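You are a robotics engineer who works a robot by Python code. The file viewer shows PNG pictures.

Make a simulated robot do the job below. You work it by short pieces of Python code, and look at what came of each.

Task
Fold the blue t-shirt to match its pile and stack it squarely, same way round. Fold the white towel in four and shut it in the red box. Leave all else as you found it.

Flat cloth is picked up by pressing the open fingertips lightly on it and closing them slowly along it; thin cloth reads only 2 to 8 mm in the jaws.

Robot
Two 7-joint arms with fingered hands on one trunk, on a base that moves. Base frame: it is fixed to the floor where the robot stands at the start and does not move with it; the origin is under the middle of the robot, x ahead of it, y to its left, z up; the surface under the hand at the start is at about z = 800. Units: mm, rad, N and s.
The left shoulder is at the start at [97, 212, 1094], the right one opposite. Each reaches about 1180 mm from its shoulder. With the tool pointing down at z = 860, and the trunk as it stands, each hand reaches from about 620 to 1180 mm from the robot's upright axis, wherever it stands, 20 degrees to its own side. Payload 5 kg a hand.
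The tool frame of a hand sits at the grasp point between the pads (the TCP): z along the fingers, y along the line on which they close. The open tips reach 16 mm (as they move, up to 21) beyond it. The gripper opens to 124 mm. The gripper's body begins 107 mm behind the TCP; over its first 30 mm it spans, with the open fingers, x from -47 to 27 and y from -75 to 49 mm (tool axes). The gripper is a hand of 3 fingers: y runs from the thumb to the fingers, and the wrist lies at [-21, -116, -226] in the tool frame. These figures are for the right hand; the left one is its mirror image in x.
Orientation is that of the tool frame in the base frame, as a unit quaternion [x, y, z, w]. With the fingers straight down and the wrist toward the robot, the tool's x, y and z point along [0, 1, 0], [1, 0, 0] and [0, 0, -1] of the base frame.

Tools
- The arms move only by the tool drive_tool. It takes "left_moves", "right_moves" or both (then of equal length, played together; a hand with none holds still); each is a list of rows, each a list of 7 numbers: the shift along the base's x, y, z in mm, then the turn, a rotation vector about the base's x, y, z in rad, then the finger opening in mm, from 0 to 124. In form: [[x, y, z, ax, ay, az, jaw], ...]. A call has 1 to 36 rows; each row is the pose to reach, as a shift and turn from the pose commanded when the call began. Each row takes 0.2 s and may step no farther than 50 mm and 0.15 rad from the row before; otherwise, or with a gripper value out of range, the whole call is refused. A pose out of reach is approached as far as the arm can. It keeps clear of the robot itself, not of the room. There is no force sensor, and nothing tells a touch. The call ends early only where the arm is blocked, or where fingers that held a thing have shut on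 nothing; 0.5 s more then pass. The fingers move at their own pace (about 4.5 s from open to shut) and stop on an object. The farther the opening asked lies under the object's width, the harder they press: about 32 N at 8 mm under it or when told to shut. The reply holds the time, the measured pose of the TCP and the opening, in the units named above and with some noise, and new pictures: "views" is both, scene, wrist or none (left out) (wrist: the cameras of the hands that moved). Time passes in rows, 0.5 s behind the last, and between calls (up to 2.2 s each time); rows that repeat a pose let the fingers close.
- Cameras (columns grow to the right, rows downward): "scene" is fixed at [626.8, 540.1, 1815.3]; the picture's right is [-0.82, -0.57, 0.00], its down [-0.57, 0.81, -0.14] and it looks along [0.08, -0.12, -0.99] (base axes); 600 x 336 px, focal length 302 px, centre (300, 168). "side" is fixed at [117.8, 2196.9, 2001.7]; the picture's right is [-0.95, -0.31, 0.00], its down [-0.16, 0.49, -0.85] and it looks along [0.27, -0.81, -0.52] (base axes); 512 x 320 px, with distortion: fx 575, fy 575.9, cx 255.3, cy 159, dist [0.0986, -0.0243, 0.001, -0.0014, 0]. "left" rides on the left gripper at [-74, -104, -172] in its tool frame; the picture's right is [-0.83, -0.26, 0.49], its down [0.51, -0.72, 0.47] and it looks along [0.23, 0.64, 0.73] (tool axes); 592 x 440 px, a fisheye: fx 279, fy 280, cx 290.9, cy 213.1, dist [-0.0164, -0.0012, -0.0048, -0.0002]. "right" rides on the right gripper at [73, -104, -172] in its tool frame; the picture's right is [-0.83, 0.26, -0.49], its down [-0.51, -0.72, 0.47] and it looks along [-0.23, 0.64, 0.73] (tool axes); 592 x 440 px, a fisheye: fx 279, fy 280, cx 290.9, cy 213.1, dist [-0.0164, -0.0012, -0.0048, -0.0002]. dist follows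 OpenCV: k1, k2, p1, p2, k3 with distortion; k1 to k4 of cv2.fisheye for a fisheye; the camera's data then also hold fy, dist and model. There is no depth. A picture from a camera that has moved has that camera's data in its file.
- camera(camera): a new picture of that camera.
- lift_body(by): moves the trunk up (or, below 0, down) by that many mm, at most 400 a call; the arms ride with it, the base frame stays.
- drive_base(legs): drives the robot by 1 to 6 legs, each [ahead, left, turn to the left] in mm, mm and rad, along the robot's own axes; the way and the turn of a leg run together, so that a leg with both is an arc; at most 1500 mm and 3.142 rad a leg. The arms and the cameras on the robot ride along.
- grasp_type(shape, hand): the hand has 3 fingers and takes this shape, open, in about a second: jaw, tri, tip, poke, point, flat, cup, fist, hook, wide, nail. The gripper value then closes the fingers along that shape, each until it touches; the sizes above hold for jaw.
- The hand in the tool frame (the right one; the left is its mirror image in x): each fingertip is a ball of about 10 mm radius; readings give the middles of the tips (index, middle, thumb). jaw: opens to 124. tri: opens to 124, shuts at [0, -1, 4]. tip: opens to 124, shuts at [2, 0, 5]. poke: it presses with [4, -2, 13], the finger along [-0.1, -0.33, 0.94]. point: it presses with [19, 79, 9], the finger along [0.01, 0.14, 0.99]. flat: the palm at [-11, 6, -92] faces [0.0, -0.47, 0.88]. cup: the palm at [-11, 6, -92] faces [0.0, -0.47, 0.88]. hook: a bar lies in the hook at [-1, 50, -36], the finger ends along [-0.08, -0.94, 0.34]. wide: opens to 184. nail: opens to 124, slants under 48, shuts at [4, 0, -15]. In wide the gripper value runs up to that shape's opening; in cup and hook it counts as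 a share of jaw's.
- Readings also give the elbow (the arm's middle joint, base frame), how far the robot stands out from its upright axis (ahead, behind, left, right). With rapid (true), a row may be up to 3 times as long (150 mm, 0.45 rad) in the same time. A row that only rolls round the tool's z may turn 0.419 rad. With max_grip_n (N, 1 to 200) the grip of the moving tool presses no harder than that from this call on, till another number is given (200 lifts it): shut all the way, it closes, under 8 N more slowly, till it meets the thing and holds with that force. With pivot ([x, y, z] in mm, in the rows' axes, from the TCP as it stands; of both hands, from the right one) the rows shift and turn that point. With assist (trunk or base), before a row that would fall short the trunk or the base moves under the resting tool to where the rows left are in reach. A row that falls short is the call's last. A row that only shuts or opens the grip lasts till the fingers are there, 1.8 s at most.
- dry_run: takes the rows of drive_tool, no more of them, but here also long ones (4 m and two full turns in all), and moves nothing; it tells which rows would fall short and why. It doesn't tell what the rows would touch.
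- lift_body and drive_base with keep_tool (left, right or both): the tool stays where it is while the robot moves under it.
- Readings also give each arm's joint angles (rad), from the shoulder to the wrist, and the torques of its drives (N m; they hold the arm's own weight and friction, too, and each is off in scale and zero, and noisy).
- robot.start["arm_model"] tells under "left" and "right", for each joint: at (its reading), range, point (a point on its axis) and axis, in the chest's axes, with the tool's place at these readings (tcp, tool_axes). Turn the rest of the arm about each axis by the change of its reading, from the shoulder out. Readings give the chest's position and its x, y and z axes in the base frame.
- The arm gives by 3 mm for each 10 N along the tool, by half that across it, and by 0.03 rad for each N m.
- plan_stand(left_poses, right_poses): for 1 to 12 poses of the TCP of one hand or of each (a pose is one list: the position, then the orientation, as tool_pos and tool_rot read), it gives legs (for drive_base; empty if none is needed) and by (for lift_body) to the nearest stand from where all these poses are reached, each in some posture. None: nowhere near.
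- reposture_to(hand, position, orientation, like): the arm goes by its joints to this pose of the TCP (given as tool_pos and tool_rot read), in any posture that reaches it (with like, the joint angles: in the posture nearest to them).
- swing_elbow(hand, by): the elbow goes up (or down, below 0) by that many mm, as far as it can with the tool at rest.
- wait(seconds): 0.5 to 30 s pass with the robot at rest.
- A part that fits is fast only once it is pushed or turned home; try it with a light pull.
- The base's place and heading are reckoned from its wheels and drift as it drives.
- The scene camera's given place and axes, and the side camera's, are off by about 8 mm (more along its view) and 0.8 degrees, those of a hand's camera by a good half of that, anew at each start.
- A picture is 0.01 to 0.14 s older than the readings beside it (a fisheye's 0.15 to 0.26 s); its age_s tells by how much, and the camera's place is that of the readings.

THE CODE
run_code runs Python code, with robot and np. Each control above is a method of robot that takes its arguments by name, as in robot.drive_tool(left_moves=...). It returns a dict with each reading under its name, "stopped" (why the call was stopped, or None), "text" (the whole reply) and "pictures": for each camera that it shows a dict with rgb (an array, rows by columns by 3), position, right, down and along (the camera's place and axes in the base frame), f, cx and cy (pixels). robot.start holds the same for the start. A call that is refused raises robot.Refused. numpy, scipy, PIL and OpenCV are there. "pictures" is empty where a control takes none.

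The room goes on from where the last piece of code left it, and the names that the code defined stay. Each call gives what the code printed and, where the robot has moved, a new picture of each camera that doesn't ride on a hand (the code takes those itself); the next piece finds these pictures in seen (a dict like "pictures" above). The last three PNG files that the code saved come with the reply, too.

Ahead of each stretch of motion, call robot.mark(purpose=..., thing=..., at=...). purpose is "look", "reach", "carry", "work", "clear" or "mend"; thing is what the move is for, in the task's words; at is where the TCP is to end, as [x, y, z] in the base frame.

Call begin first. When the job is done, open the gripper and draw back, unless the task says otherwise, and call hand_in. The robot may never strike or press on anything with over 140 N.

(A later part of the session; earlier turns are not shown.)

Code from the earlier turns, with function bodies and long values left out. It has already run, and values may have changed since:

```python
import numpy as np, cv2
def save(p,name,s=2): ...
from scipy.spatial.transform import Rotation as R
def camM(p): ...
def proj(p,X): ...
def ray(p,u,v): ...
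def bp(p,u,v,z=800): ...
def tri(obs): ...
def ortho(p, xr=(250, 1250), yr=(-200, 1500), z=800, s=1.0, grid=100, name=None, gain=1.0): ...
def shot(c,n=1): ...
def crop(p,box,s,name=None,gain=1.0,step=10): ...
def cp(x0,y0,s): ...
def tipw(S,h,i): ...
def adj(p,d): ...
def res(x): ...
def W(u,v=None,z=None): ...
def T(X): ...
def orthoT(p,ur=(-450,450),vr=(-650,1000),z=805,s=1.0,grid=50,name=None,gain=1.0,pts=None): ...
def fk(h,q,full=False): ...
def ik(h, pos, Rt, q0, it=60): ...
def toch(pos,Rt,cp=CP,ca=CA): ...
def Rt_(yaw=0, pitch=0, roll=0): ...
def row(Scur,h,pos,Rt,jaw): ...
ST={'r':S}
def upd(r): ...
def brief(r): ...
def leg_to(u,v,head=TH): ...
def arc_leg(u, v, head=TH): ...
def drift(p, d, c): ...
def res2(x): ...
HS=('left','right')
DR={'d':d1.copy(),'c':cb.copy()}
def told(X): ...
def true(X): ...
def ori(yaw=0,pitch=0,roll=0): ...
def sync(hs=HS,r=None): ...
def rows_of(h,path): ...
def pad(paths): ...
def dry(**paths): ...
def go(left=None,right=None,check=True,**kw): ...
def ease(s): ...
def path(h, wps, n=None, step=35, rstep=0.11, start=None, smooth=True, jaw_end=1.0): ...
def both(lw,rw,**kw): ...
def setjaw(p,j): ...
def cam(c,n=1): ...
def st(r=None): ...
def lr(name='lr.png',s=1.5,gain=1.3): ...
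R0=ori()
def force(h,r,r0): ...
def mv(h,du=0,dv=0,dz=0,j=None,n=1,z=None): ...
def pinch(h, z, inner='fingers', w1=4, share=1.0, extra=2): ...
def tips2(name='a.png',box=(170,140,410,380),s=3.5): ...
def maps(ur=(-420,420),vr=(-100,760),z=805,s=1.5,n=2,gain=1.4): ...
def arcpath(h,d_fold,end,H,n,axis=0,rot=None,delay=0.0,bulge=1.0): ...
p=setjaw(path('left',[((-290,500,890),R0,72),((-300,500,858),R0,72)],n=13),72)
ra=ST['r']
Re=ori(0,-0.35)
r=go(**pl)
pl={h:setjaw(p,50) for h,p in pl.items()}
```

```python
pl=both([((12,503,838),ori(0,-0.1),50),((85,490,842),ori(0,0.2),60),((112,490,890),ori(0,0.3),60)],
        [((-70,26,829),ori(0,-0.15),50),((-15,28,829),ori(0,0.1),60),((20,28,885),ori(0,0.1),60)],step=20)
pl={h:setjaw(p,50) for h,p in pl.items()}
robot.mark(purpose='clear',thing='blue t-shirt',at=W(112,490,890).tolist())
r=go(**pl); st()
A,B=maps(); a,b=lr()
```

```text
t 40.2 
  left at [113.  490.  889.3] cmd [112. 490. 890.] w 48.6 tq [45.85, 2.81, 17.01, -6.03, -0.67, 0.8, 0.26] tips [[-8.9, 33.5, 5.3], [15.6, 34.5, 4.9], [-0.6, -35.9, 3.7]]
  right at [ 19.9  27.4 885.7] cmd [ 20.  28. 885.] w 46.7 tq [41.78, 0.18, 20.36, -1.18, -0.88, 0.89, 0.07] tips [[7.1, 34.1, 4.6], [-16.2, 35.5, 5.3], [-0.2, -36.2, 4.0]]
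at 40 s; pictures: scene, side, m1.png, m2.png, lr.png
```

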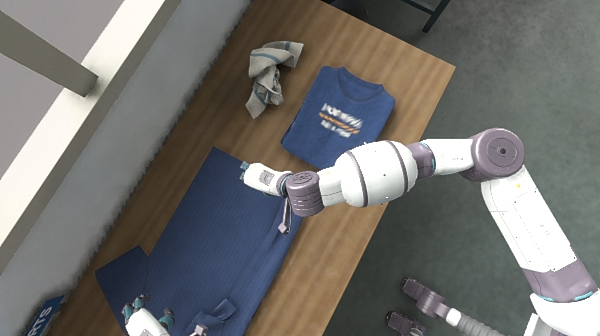

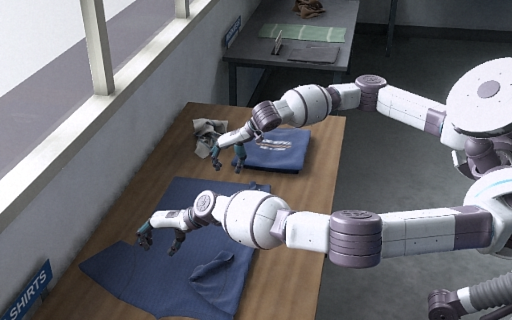

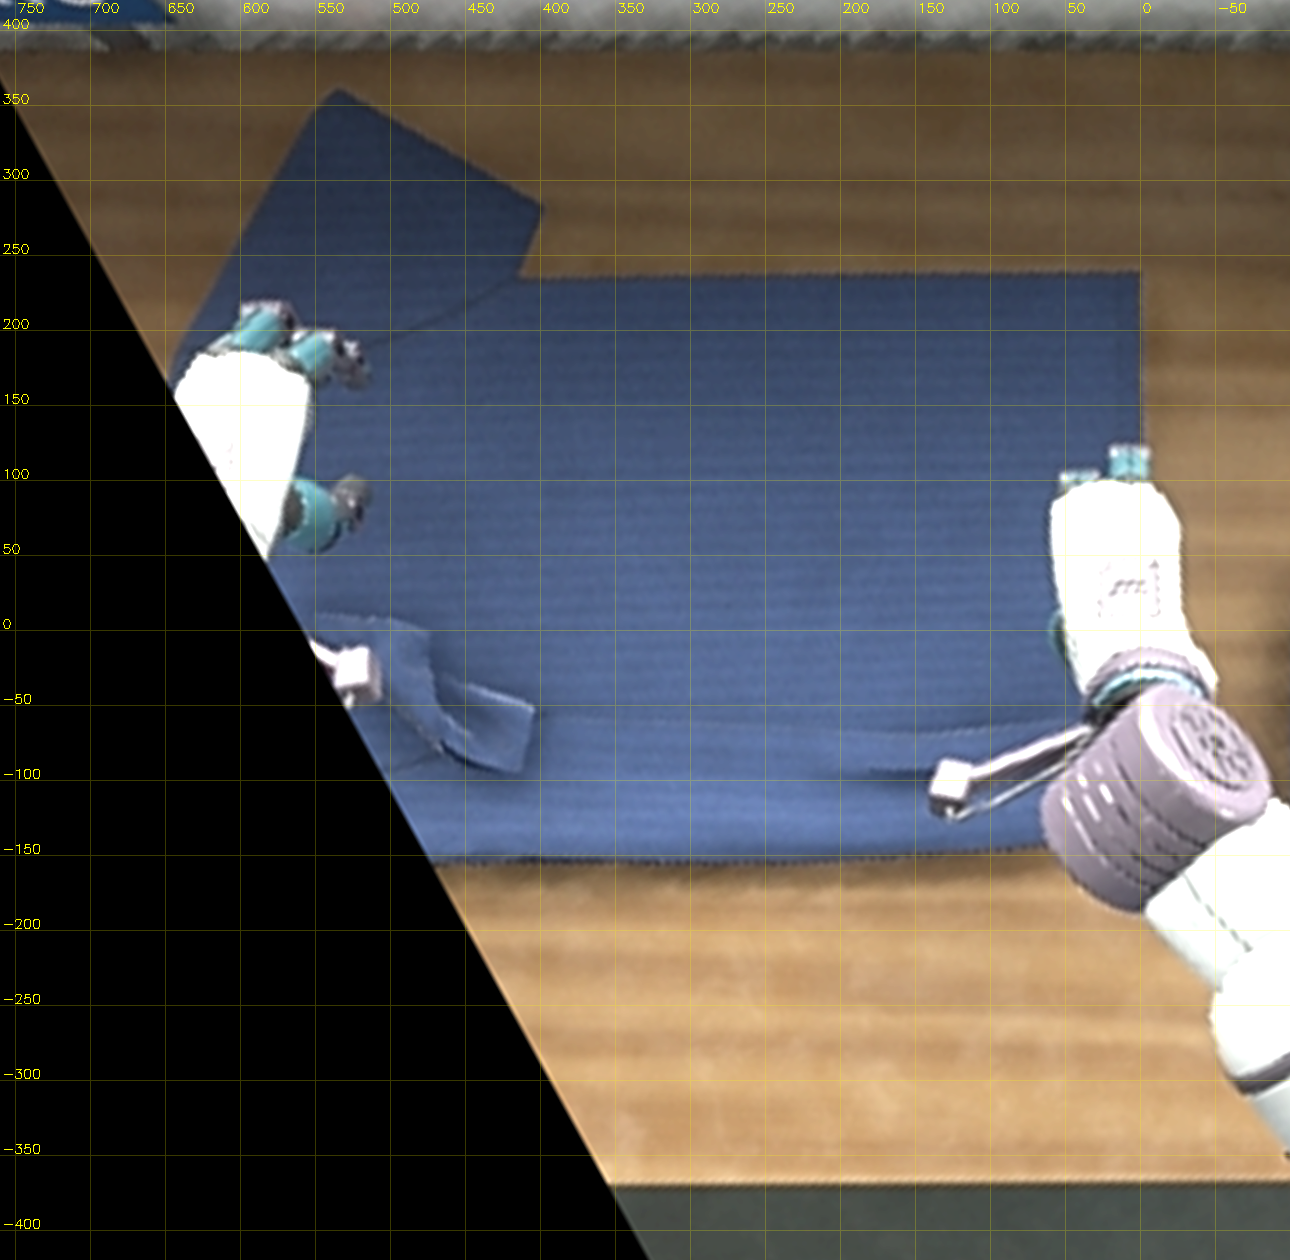

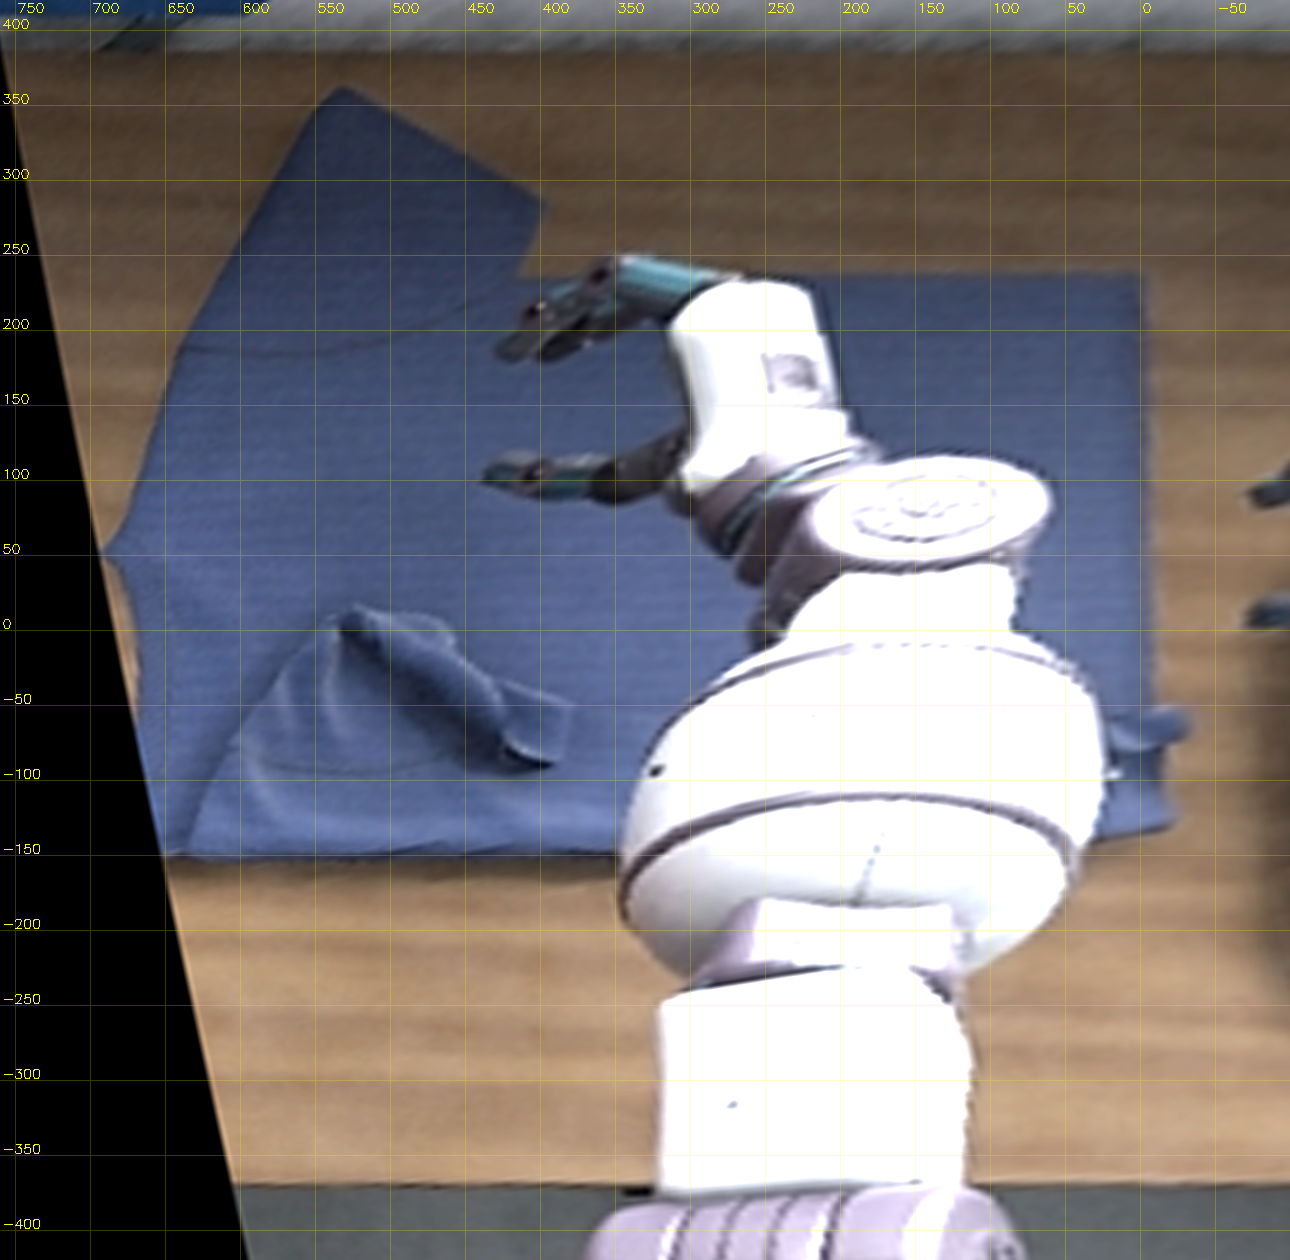

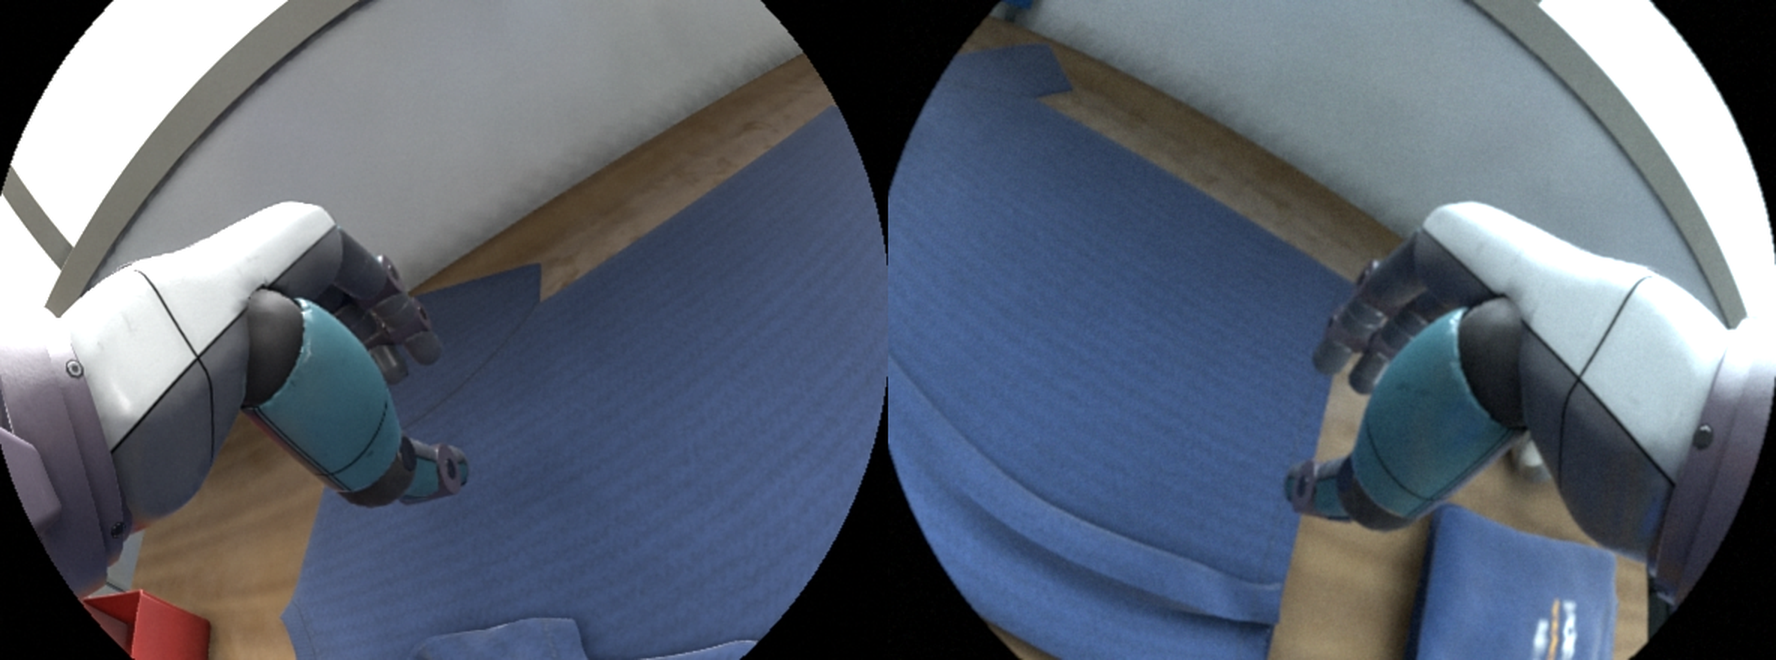

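```python
A=cam('scene',4);B=cam('side',4);a=cam('left',2)
crop(B,(175,235,255,320),12,'a.png',1.7)
crop(A,(170,285,255,336),12,'b.png',1.9)
crop(a,(230,370,560,440),4,'c.png',1.7)
print(ST['r']['left_joint angles'],ST['r']['right_joint angles'])
```

```text
[-0.712, 2.522, 1.089, 1.255, 1.058, -0.599, 1.042] [2.185, 0.752, -1.548, 1.511, 0.991, -1.089, 0.93]
at 40 s; pictures: a.png, b.png, c.png
```

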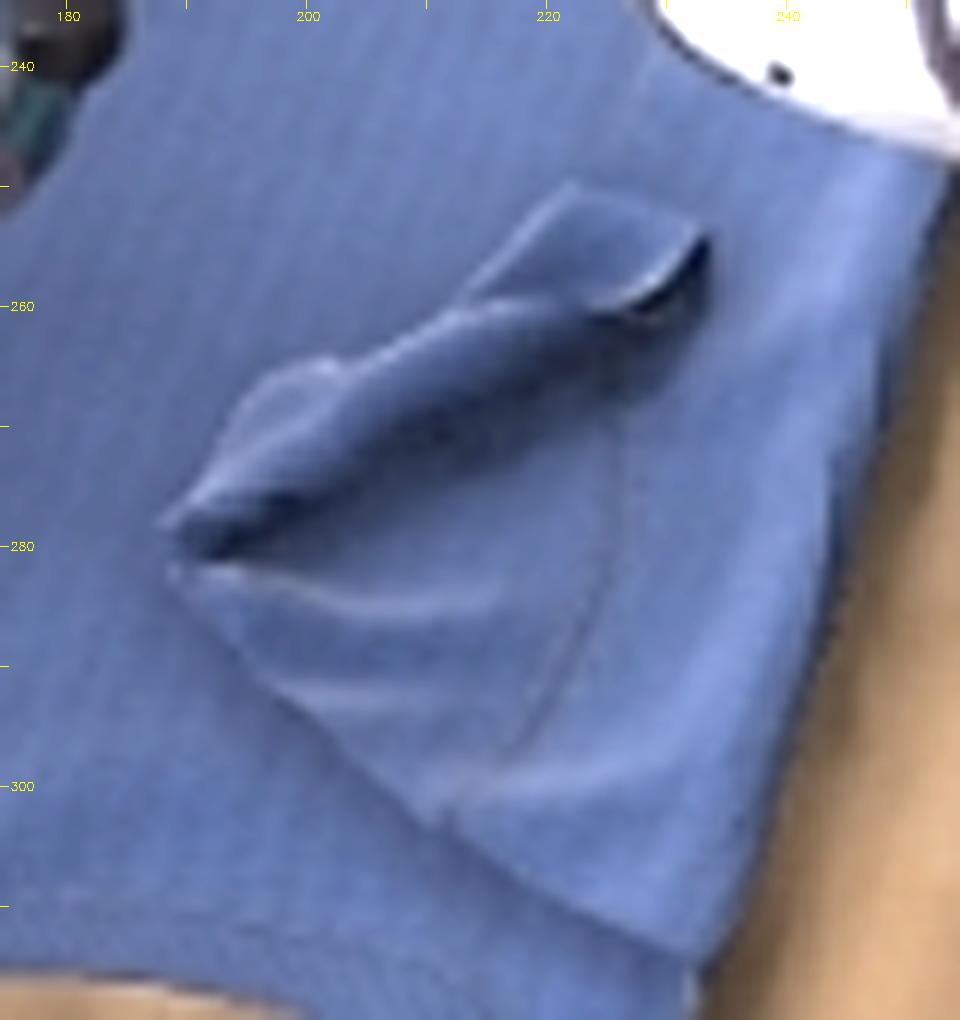

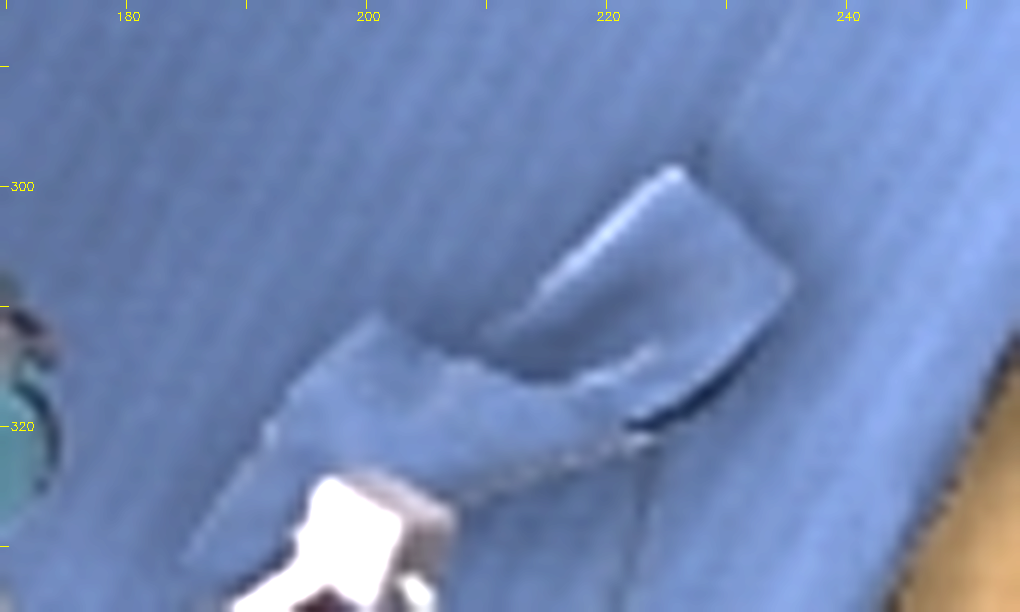

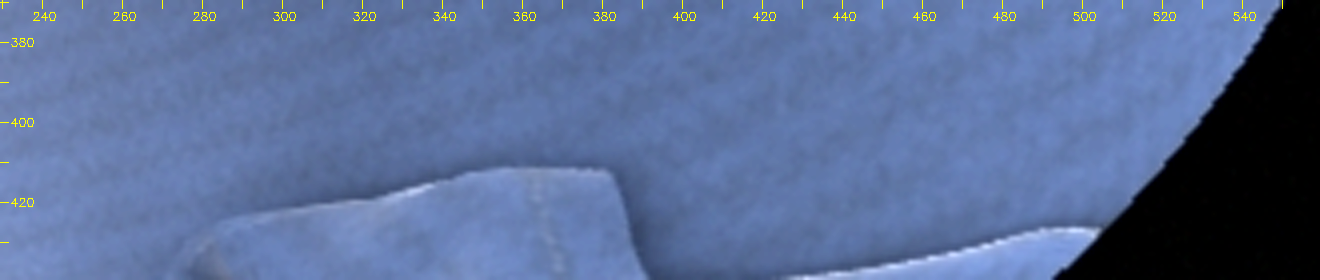

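```python
for nm,o in [('cuff corner',[(B,233.3,253.6),(A,235.5,308)]),('pit',[(B,222,249.8),(A,225.5,298.5)]),('tip',[(B,202,264.5),(A,200.5,310.5),(a,382,412)]),('roll',[(B,223,260.7),(A,221,320)])]:
    X,e=tri(o); print(nm,T(X).round(0),np.round(e,1))
def chest(r=None):
    r=r or ST['r']; return np.array(r['chest position']),np.array(r['chest axes'])
def qfor(h,p,Rr,q0):
    cp_,ca_=chest(); return ik(h,*toch(told(W(p)),Rr.as_matrix(),cp_,ca_),q0,it=200)
def repost(h,p,Rr,like=None):
    kw={} if like is None else dict(like=[float(x) for x in like])
    r=upd(robot.reposture_to(hand=h,position=[float(x) for x in told(W(p))],orientation=[float(x) for x in (R.from_rotvec([0,0,-DR['d'][2]])*Rr).as_quat()],**kw))
    sync([h]); return r
Rs=ori(0,0.38); ps=np.array([-85,462,900.])
q,ep,er=qfor('left',ps,Rs,ST['r']['right_joint angles']); print(q.round(2),ep,er)
p_,R_,pts,_=fk('left',q,True); cp_,ca_=chest(); print(T(pts@ca_+cp_).round(0))
```

```text
cuff corner [-94. 408. 822.] [0. 0.]
pit [-54. 398. 823.] [1.4 1.4]
tip [ -3. 468. 816.] [7.1 1.8 5.4]
roll [-73. 456. 831.] [0.3 0.3]
[ 2.13  0.99 -1.56  1.96  0.59 -1.03  1.23] 0.03796780373531667 3.9537744661109154e-05
[[-844.  351. 1095.]
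 [-846.  435. 1095.]
 [-771.  557. 1090.]
 [-564.  822. 1077.]
 [-452.  729. 1073.]
 [-276.  486. 1066.]
 [-228.  486. 1038.]]
at 40 s; pictures: none, as the robot has not moved
```

```python
robot.mark(purpose='mend',thing='blue t-shirt',at=W(-72,462,850).tolist())
r=repost('left',np.array([-72,462,915.]),Rs,q); st(); print(r['left_joint angles'])
ra=r
p=setjaw(path('left',[((-72,462,851),Rs,90)],n=7),90)
r=go(left=p); st(); print(force('left',r,ra).round(1),[T(true(tipw(r,'left',i))).round(1) for i in range(3)])
a=cam('left',2); crop(a,(170,130,470,400),4,'a.png',1.4)
```

```text
Traceback (most recent call last):
  File "code30", line 3, in <module>
    r=repost('left',np.array([-72,462,915.]),Rs,q); st(); print(r['left_joint angles'])
  File "code29", line 10, in repost
    r=upd(robot.reposture_to(hand=h,position=[float(x) for x in told(W(p))],orientation=[float(x) for x in (R.from_rotvec([0,0,-DR['d'][2]])*Rr).as_quat()],**kw))
          ~~~~~~~~~~~~~~~~~~^^^^^^^^^^^^^^^^^^^^^^^^^^^^^^^^^^^^^^^^^^^^^^^^^^^^^^^^^^^^^^^^^^^^^^^^^^^^^^^^^^^^^^^^^^^^^^^^^^^^^^^^^^^^^^^^^^^^^^^^^^^^^^^^^^^^^
Refused: it found no way there; nothing moved
at 40 s; pictures: scene, side
```

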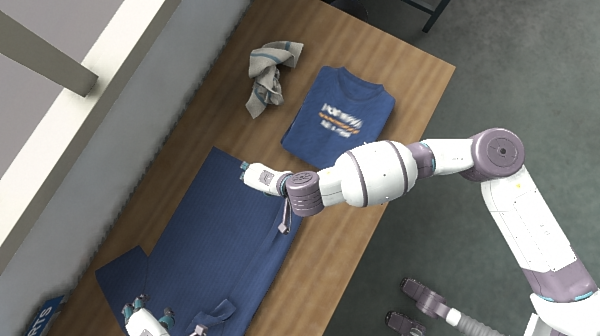

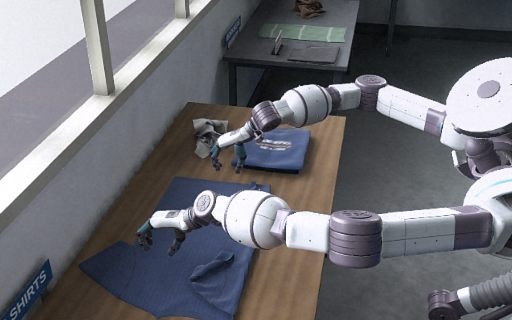

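```python
robot.mark(purpose='mend',thing='blue t-shirt',at=W(-72,462,850).tolist())
done=False
for ps in [(-130,490,925),(-170,520,935),(-210,550,940),(-250,580,950),(-290,600,950)]:
    q,ep,er=qfor('left',np.array(ps,float),ori(0,0.2),q)
    try:
        r=repost('left',np.array(ps,float),ori(0,0.2),q); done=True; print('went',ps,q.round(2)); break
    except robot.Refused as e: print(ps,e)
if done: st(); print(r['left_joint angles'],r['left_elbow'])
```

```text
went (-130, 490, 925) [ 2.23  1.05 -1.56  1.98  0.89 -1.12  1.06]
t 50.4 
  left at [-129.5  490.   924.6] cmd [-129.5  490.   924.6] w 48.6 tq [32.51, -0.93, 21.42, -0.65, -1.14, 0.81, 0.17] tips [[-8.9, 33.5, 5.3], [15.6, 34.5, 4.9], [-0.6, -35.9, 3.7]]
  right at [ 20.1  27.9 885.3] cmd [ 20.  28. 885.] w 46.7 tq [42.47, 0.15, 20.51, -1.64, -0.8, 0.81, 0.04] tips [[7.1, 34.1, 4.6], [-16.2, 35.5, 5.3], [-0.2, -36.2, 4.0]]
[2.213, 1.049, -1.534, 1.983, 0.887, -1.126, 1.063] [74.0, 1276.0, 1102.1]
at 50 s; pictures: scene, side
```

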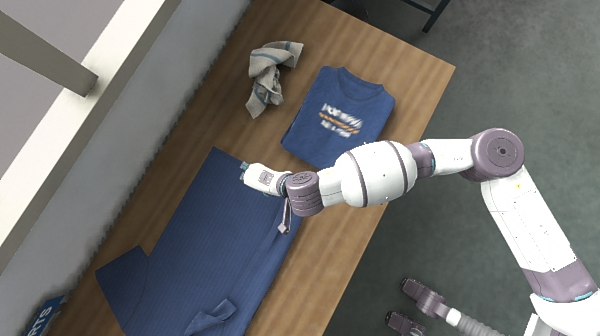

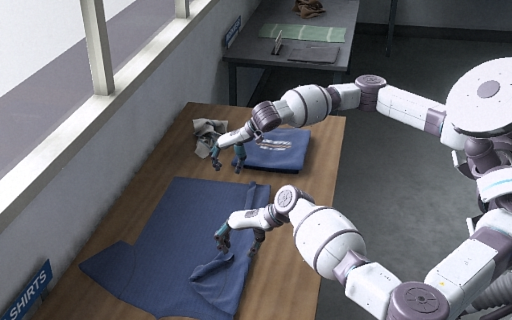

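```python
ra=r
p=setjaw(path('left',[((-76,464,885),Rs,90),((-72,462,851),Rs,90)],n=8),90)
r=go(left=p); st(); print(force('left',r,ra).round(1),[T(true(tipw(r,'left',i))).round(1) for i in range(3)])
a=cam('left',2); crop(a,(170,130,470,400),4,'a.png',1.4)
```

```text
t 52.4 
  left at [-72.4 462.1 851. ] cmd [-72. 462. 851.] w 92.0 tq [33.71, 1.97, 21.2, 1.08, -1.36, 0.56, 0.24] tips [[-9.5, 54.1, 5.5], [15.8, 54.6, 5.0], [0.0, -56.0, 3.8]]
  right at [ 20.6  28.  884.9] cmd [ 20.  28. 885.] w 46.7 tq [42.56, 0.16, 20.96, -1.43, -0.74, 0.78, -0.01] tips [[7.1, 34.1, 4.6], [-16.2, 35.5, 5.3], [-0.2, -36.2, 4.0]]
[ 8.6 -3.1 -3.8] [array([-20. , 452.6, 865.6]), array([-19.7, 477.9, 866.3]), array([-123.1,  462.1,  827. ])]
at 53 s; pictures: scene, side, a.png
```

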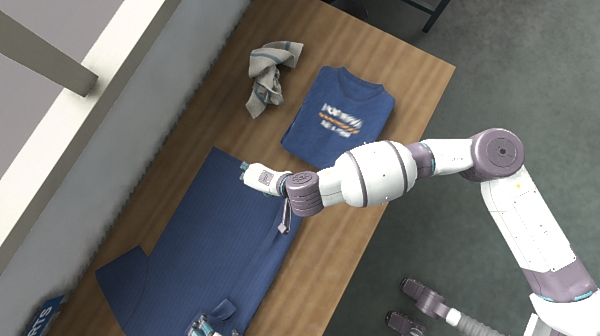

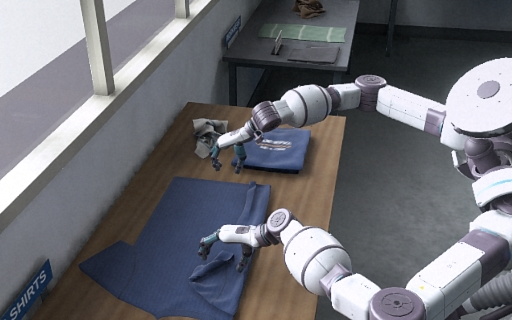

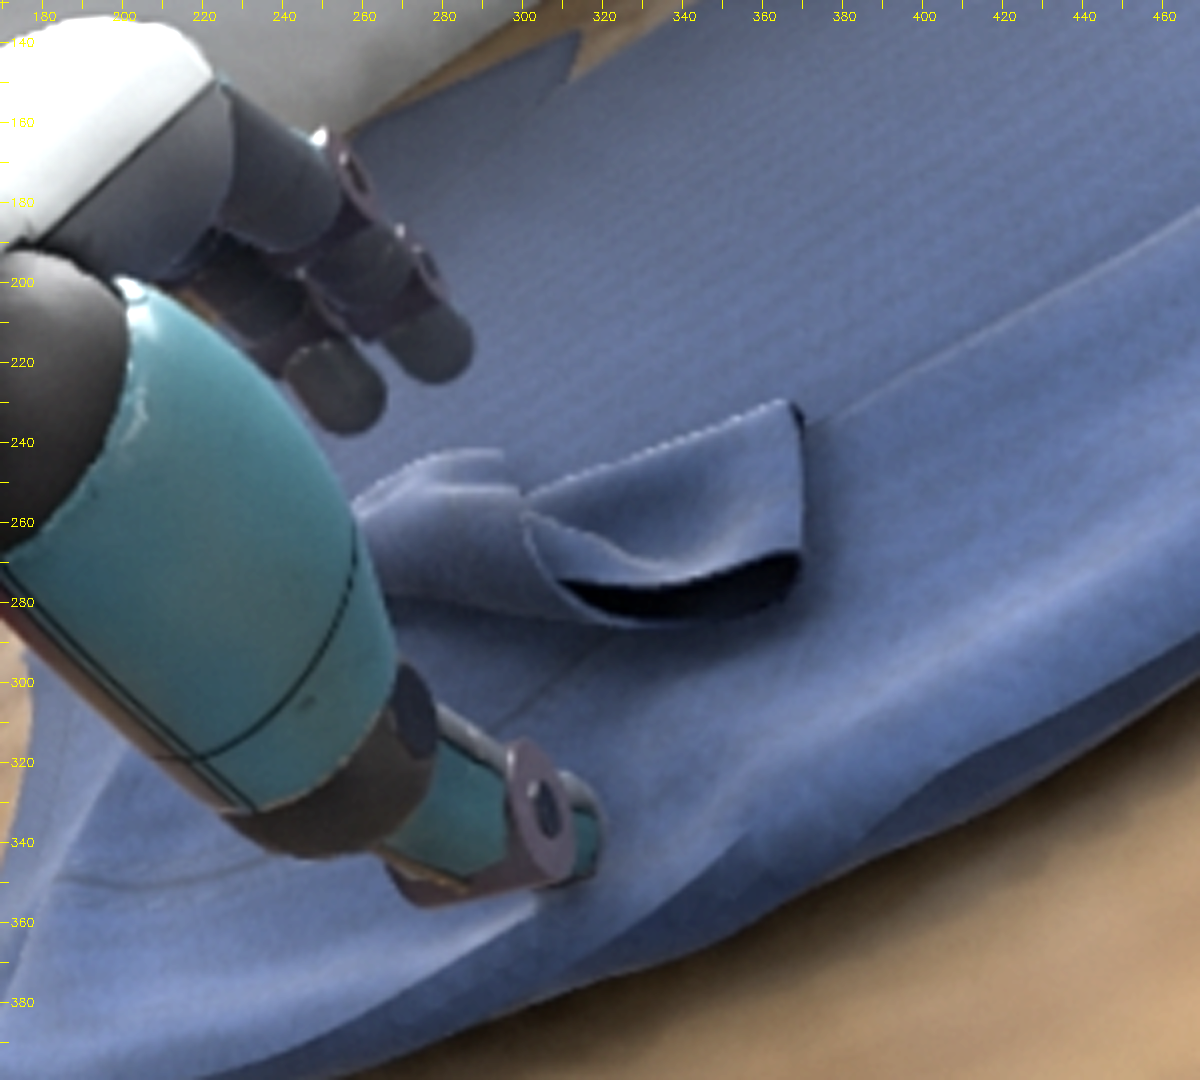

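```python
p=path('left',[((-40,458,848),Rs,90),((30,452,848),Rs,90),((115,462,850),Rs,90),((140,480,895),ori(0,0.25),80)],step=20)
r=go(left=p); st()
A=cam('scene',3);B=cam('side',3)
crop(B,(150,215,270,320),9,'a.png',1.7)
orthoT(A,(-250,420),(-100,760),s=1.5,name='m1.png',gain=1.5)
```

```text
t 56.2 
  left at [139.7 479.7 894.9] cmd [140. 480. 895.] w 79.0 tq [45.87, 1.41, 17.55, -1.13, -0.74, 1.22, 0.23] tips [[-9.3, 49.5, 5.2], [16.2, 49.3, 5.0], [0.2, -51.0, 3.6]]
  right at [ 20.4  27.9 885.3] cmd [ 20.  28. 885.] w 46.7 tq [42.71, 0.15, 20.8, -1.27, -0.77, 0.86, 0.04] tips [[7.1, 34.1, 4.6], [-16.2, 35.5, 5.3], [-0.2, -36.2, 4.0]]
at 56 s; pictures: scene, side, a.png, m1.png
```

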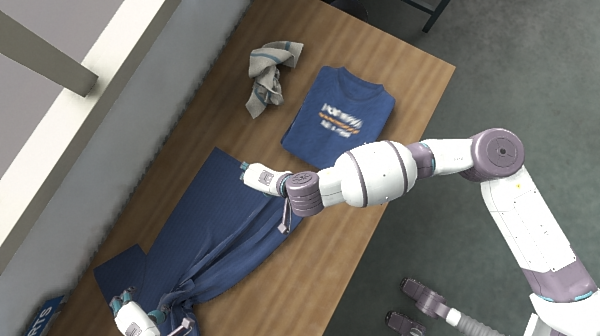

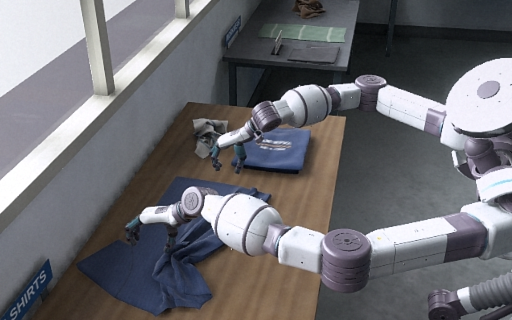

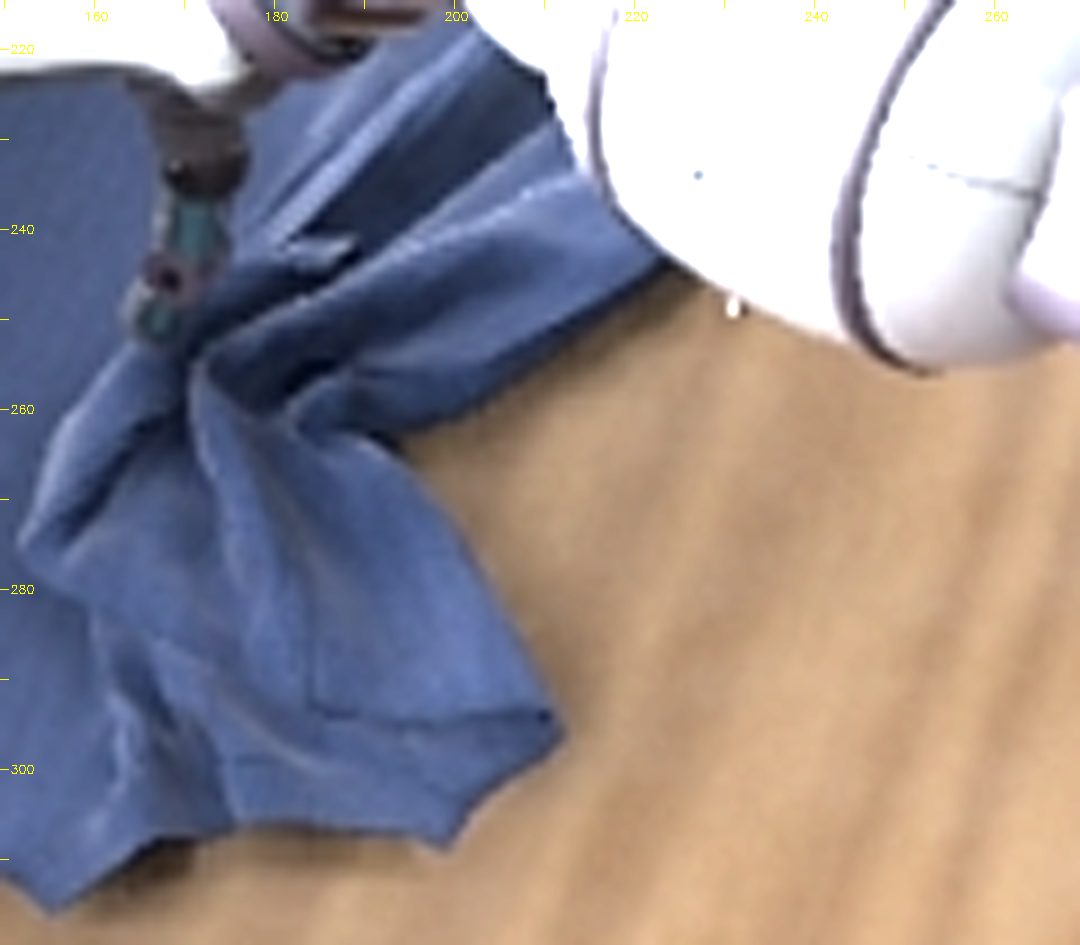

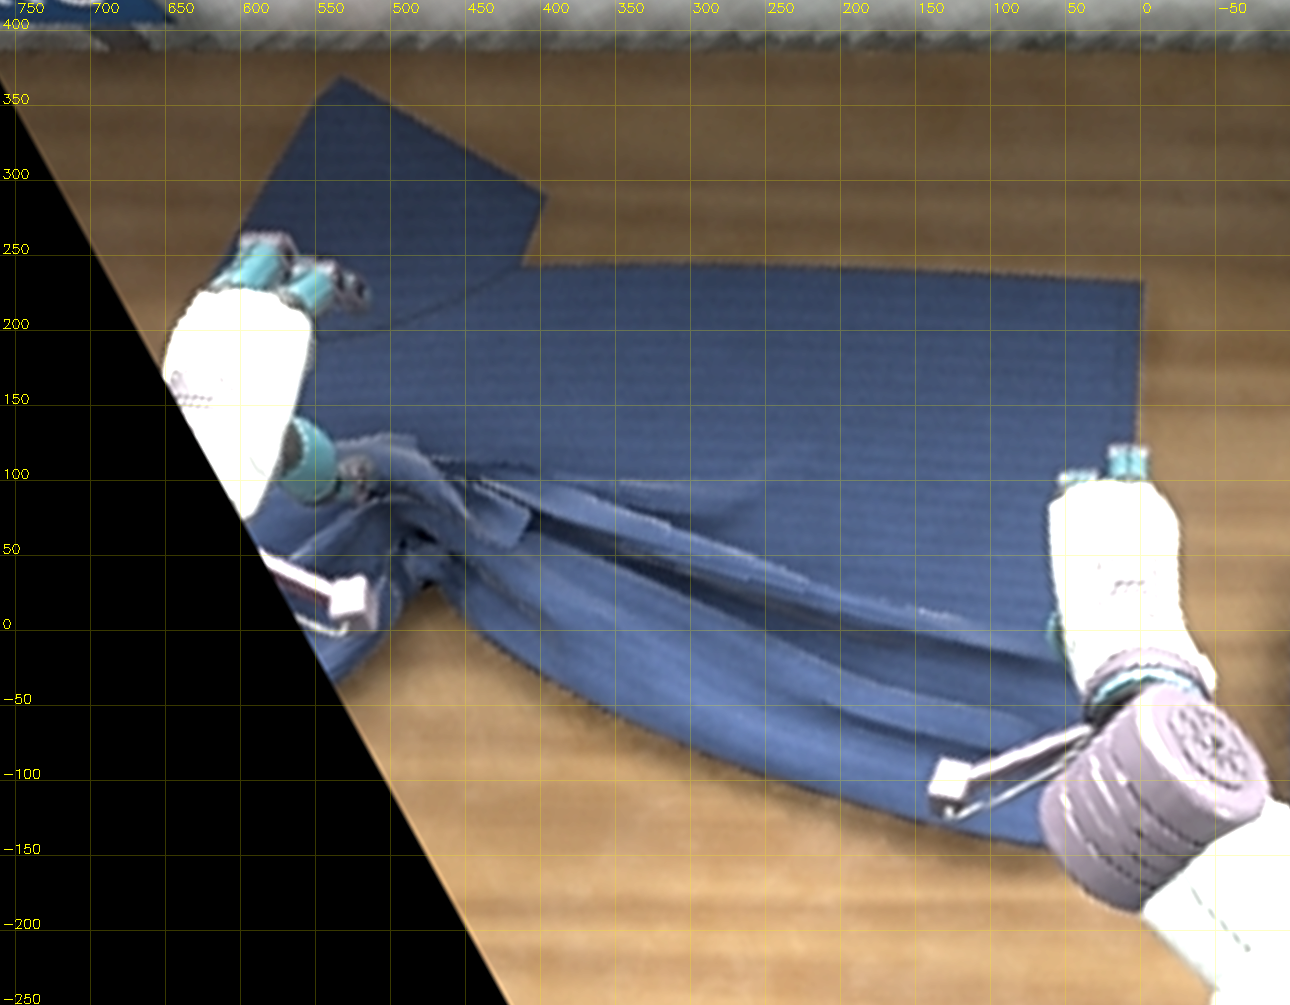

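```python
orthoT(B,(-250,420),(200,760),z=810,s=2,name='m2.png',gain=1.6)
a,b=lr(gain=1.5)
crop(A,(130,250,260,336),10,'b.png',1.9)
```

```text
at 56 s; pictures: m2.png, lr.png, b.png
```

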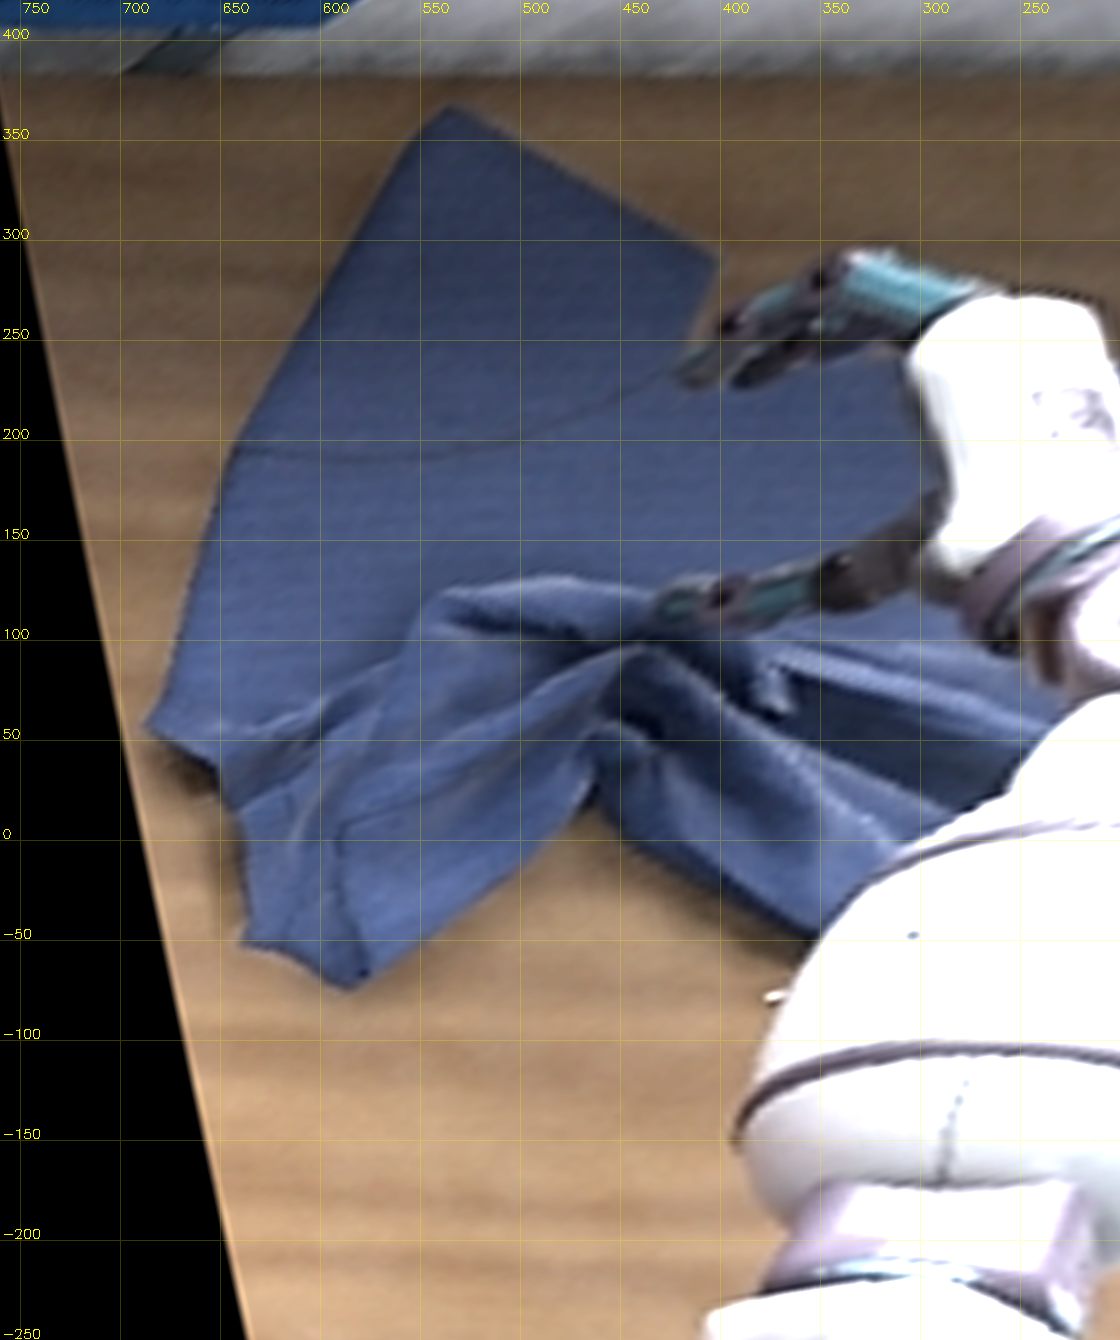

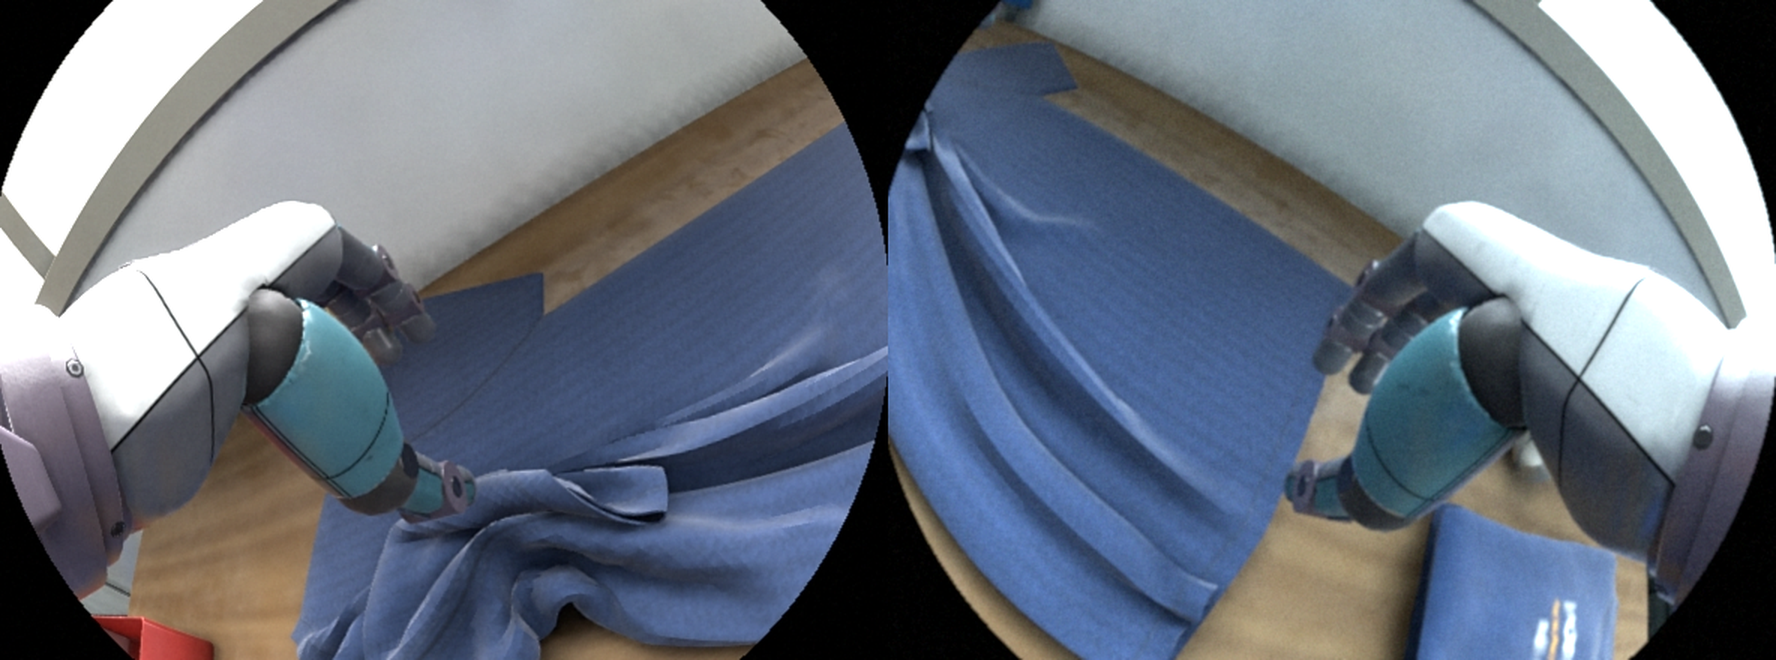

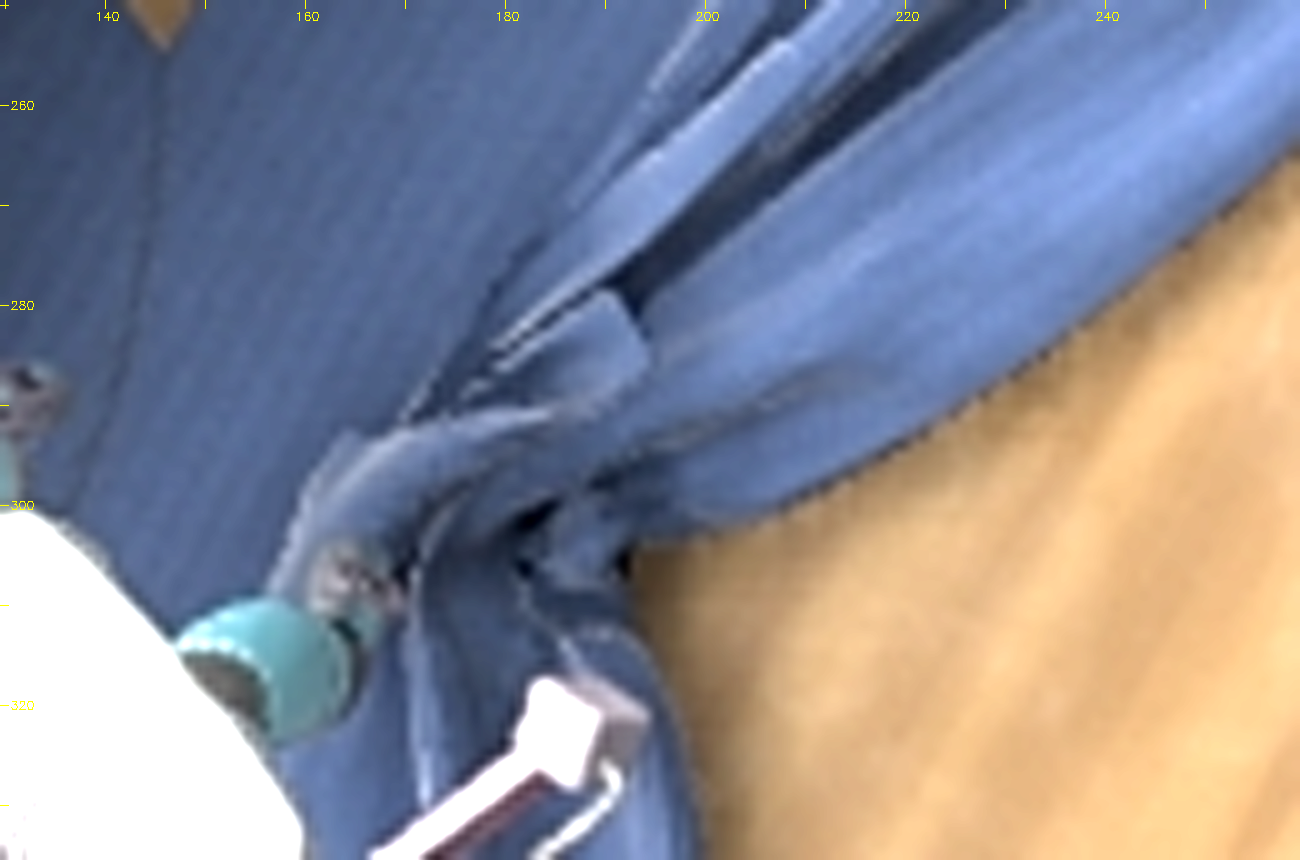

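```python
robot.mark(purpose='mend',thing='blue t-shirt',at=W(-80,468,846).tolist())
p=path('left',[((104,468,880),Rs,90),((104,468,845),Rs,90)],step=20)
r=go(left=p); st(); print([T(true(tipw(r,'left',i))).round(1) for i in range(3)])
a=cam('left',2); crop(a,(170,130,470,400),4,'a.png',1.5)
```

```text
t 57.8 
  left at [102.9 467.4 847.5] cmd [104. 468. 845.] w 89.7 tq [42.81, 1.47, 17.85, -0.59, -0.67, 0.41, 0.18] tips [[-8.8, 53.9, 4.7], [15.9, 53.0, 4.9], [-0.5, -55.4, 3.5]]
  right at [ 19.8  27.5 885.7] cmd [ 20.  28. 885.] w 46.7 tq [42.16, -0.02, 20.74, -1.77, -0.8, 0.89, 0.03] tips [[7.1, 34.1, 4.6], [-16.2, 35.5, 5.3], [-0.2, -36.2, 4.0]]
[array([154.8, 458.7, 862.6]), array([154. , 483.4, 862.1]), array([ 52.5, 466.8, 824.2])]
at 58 s; pictures: scene, side, a.png
```

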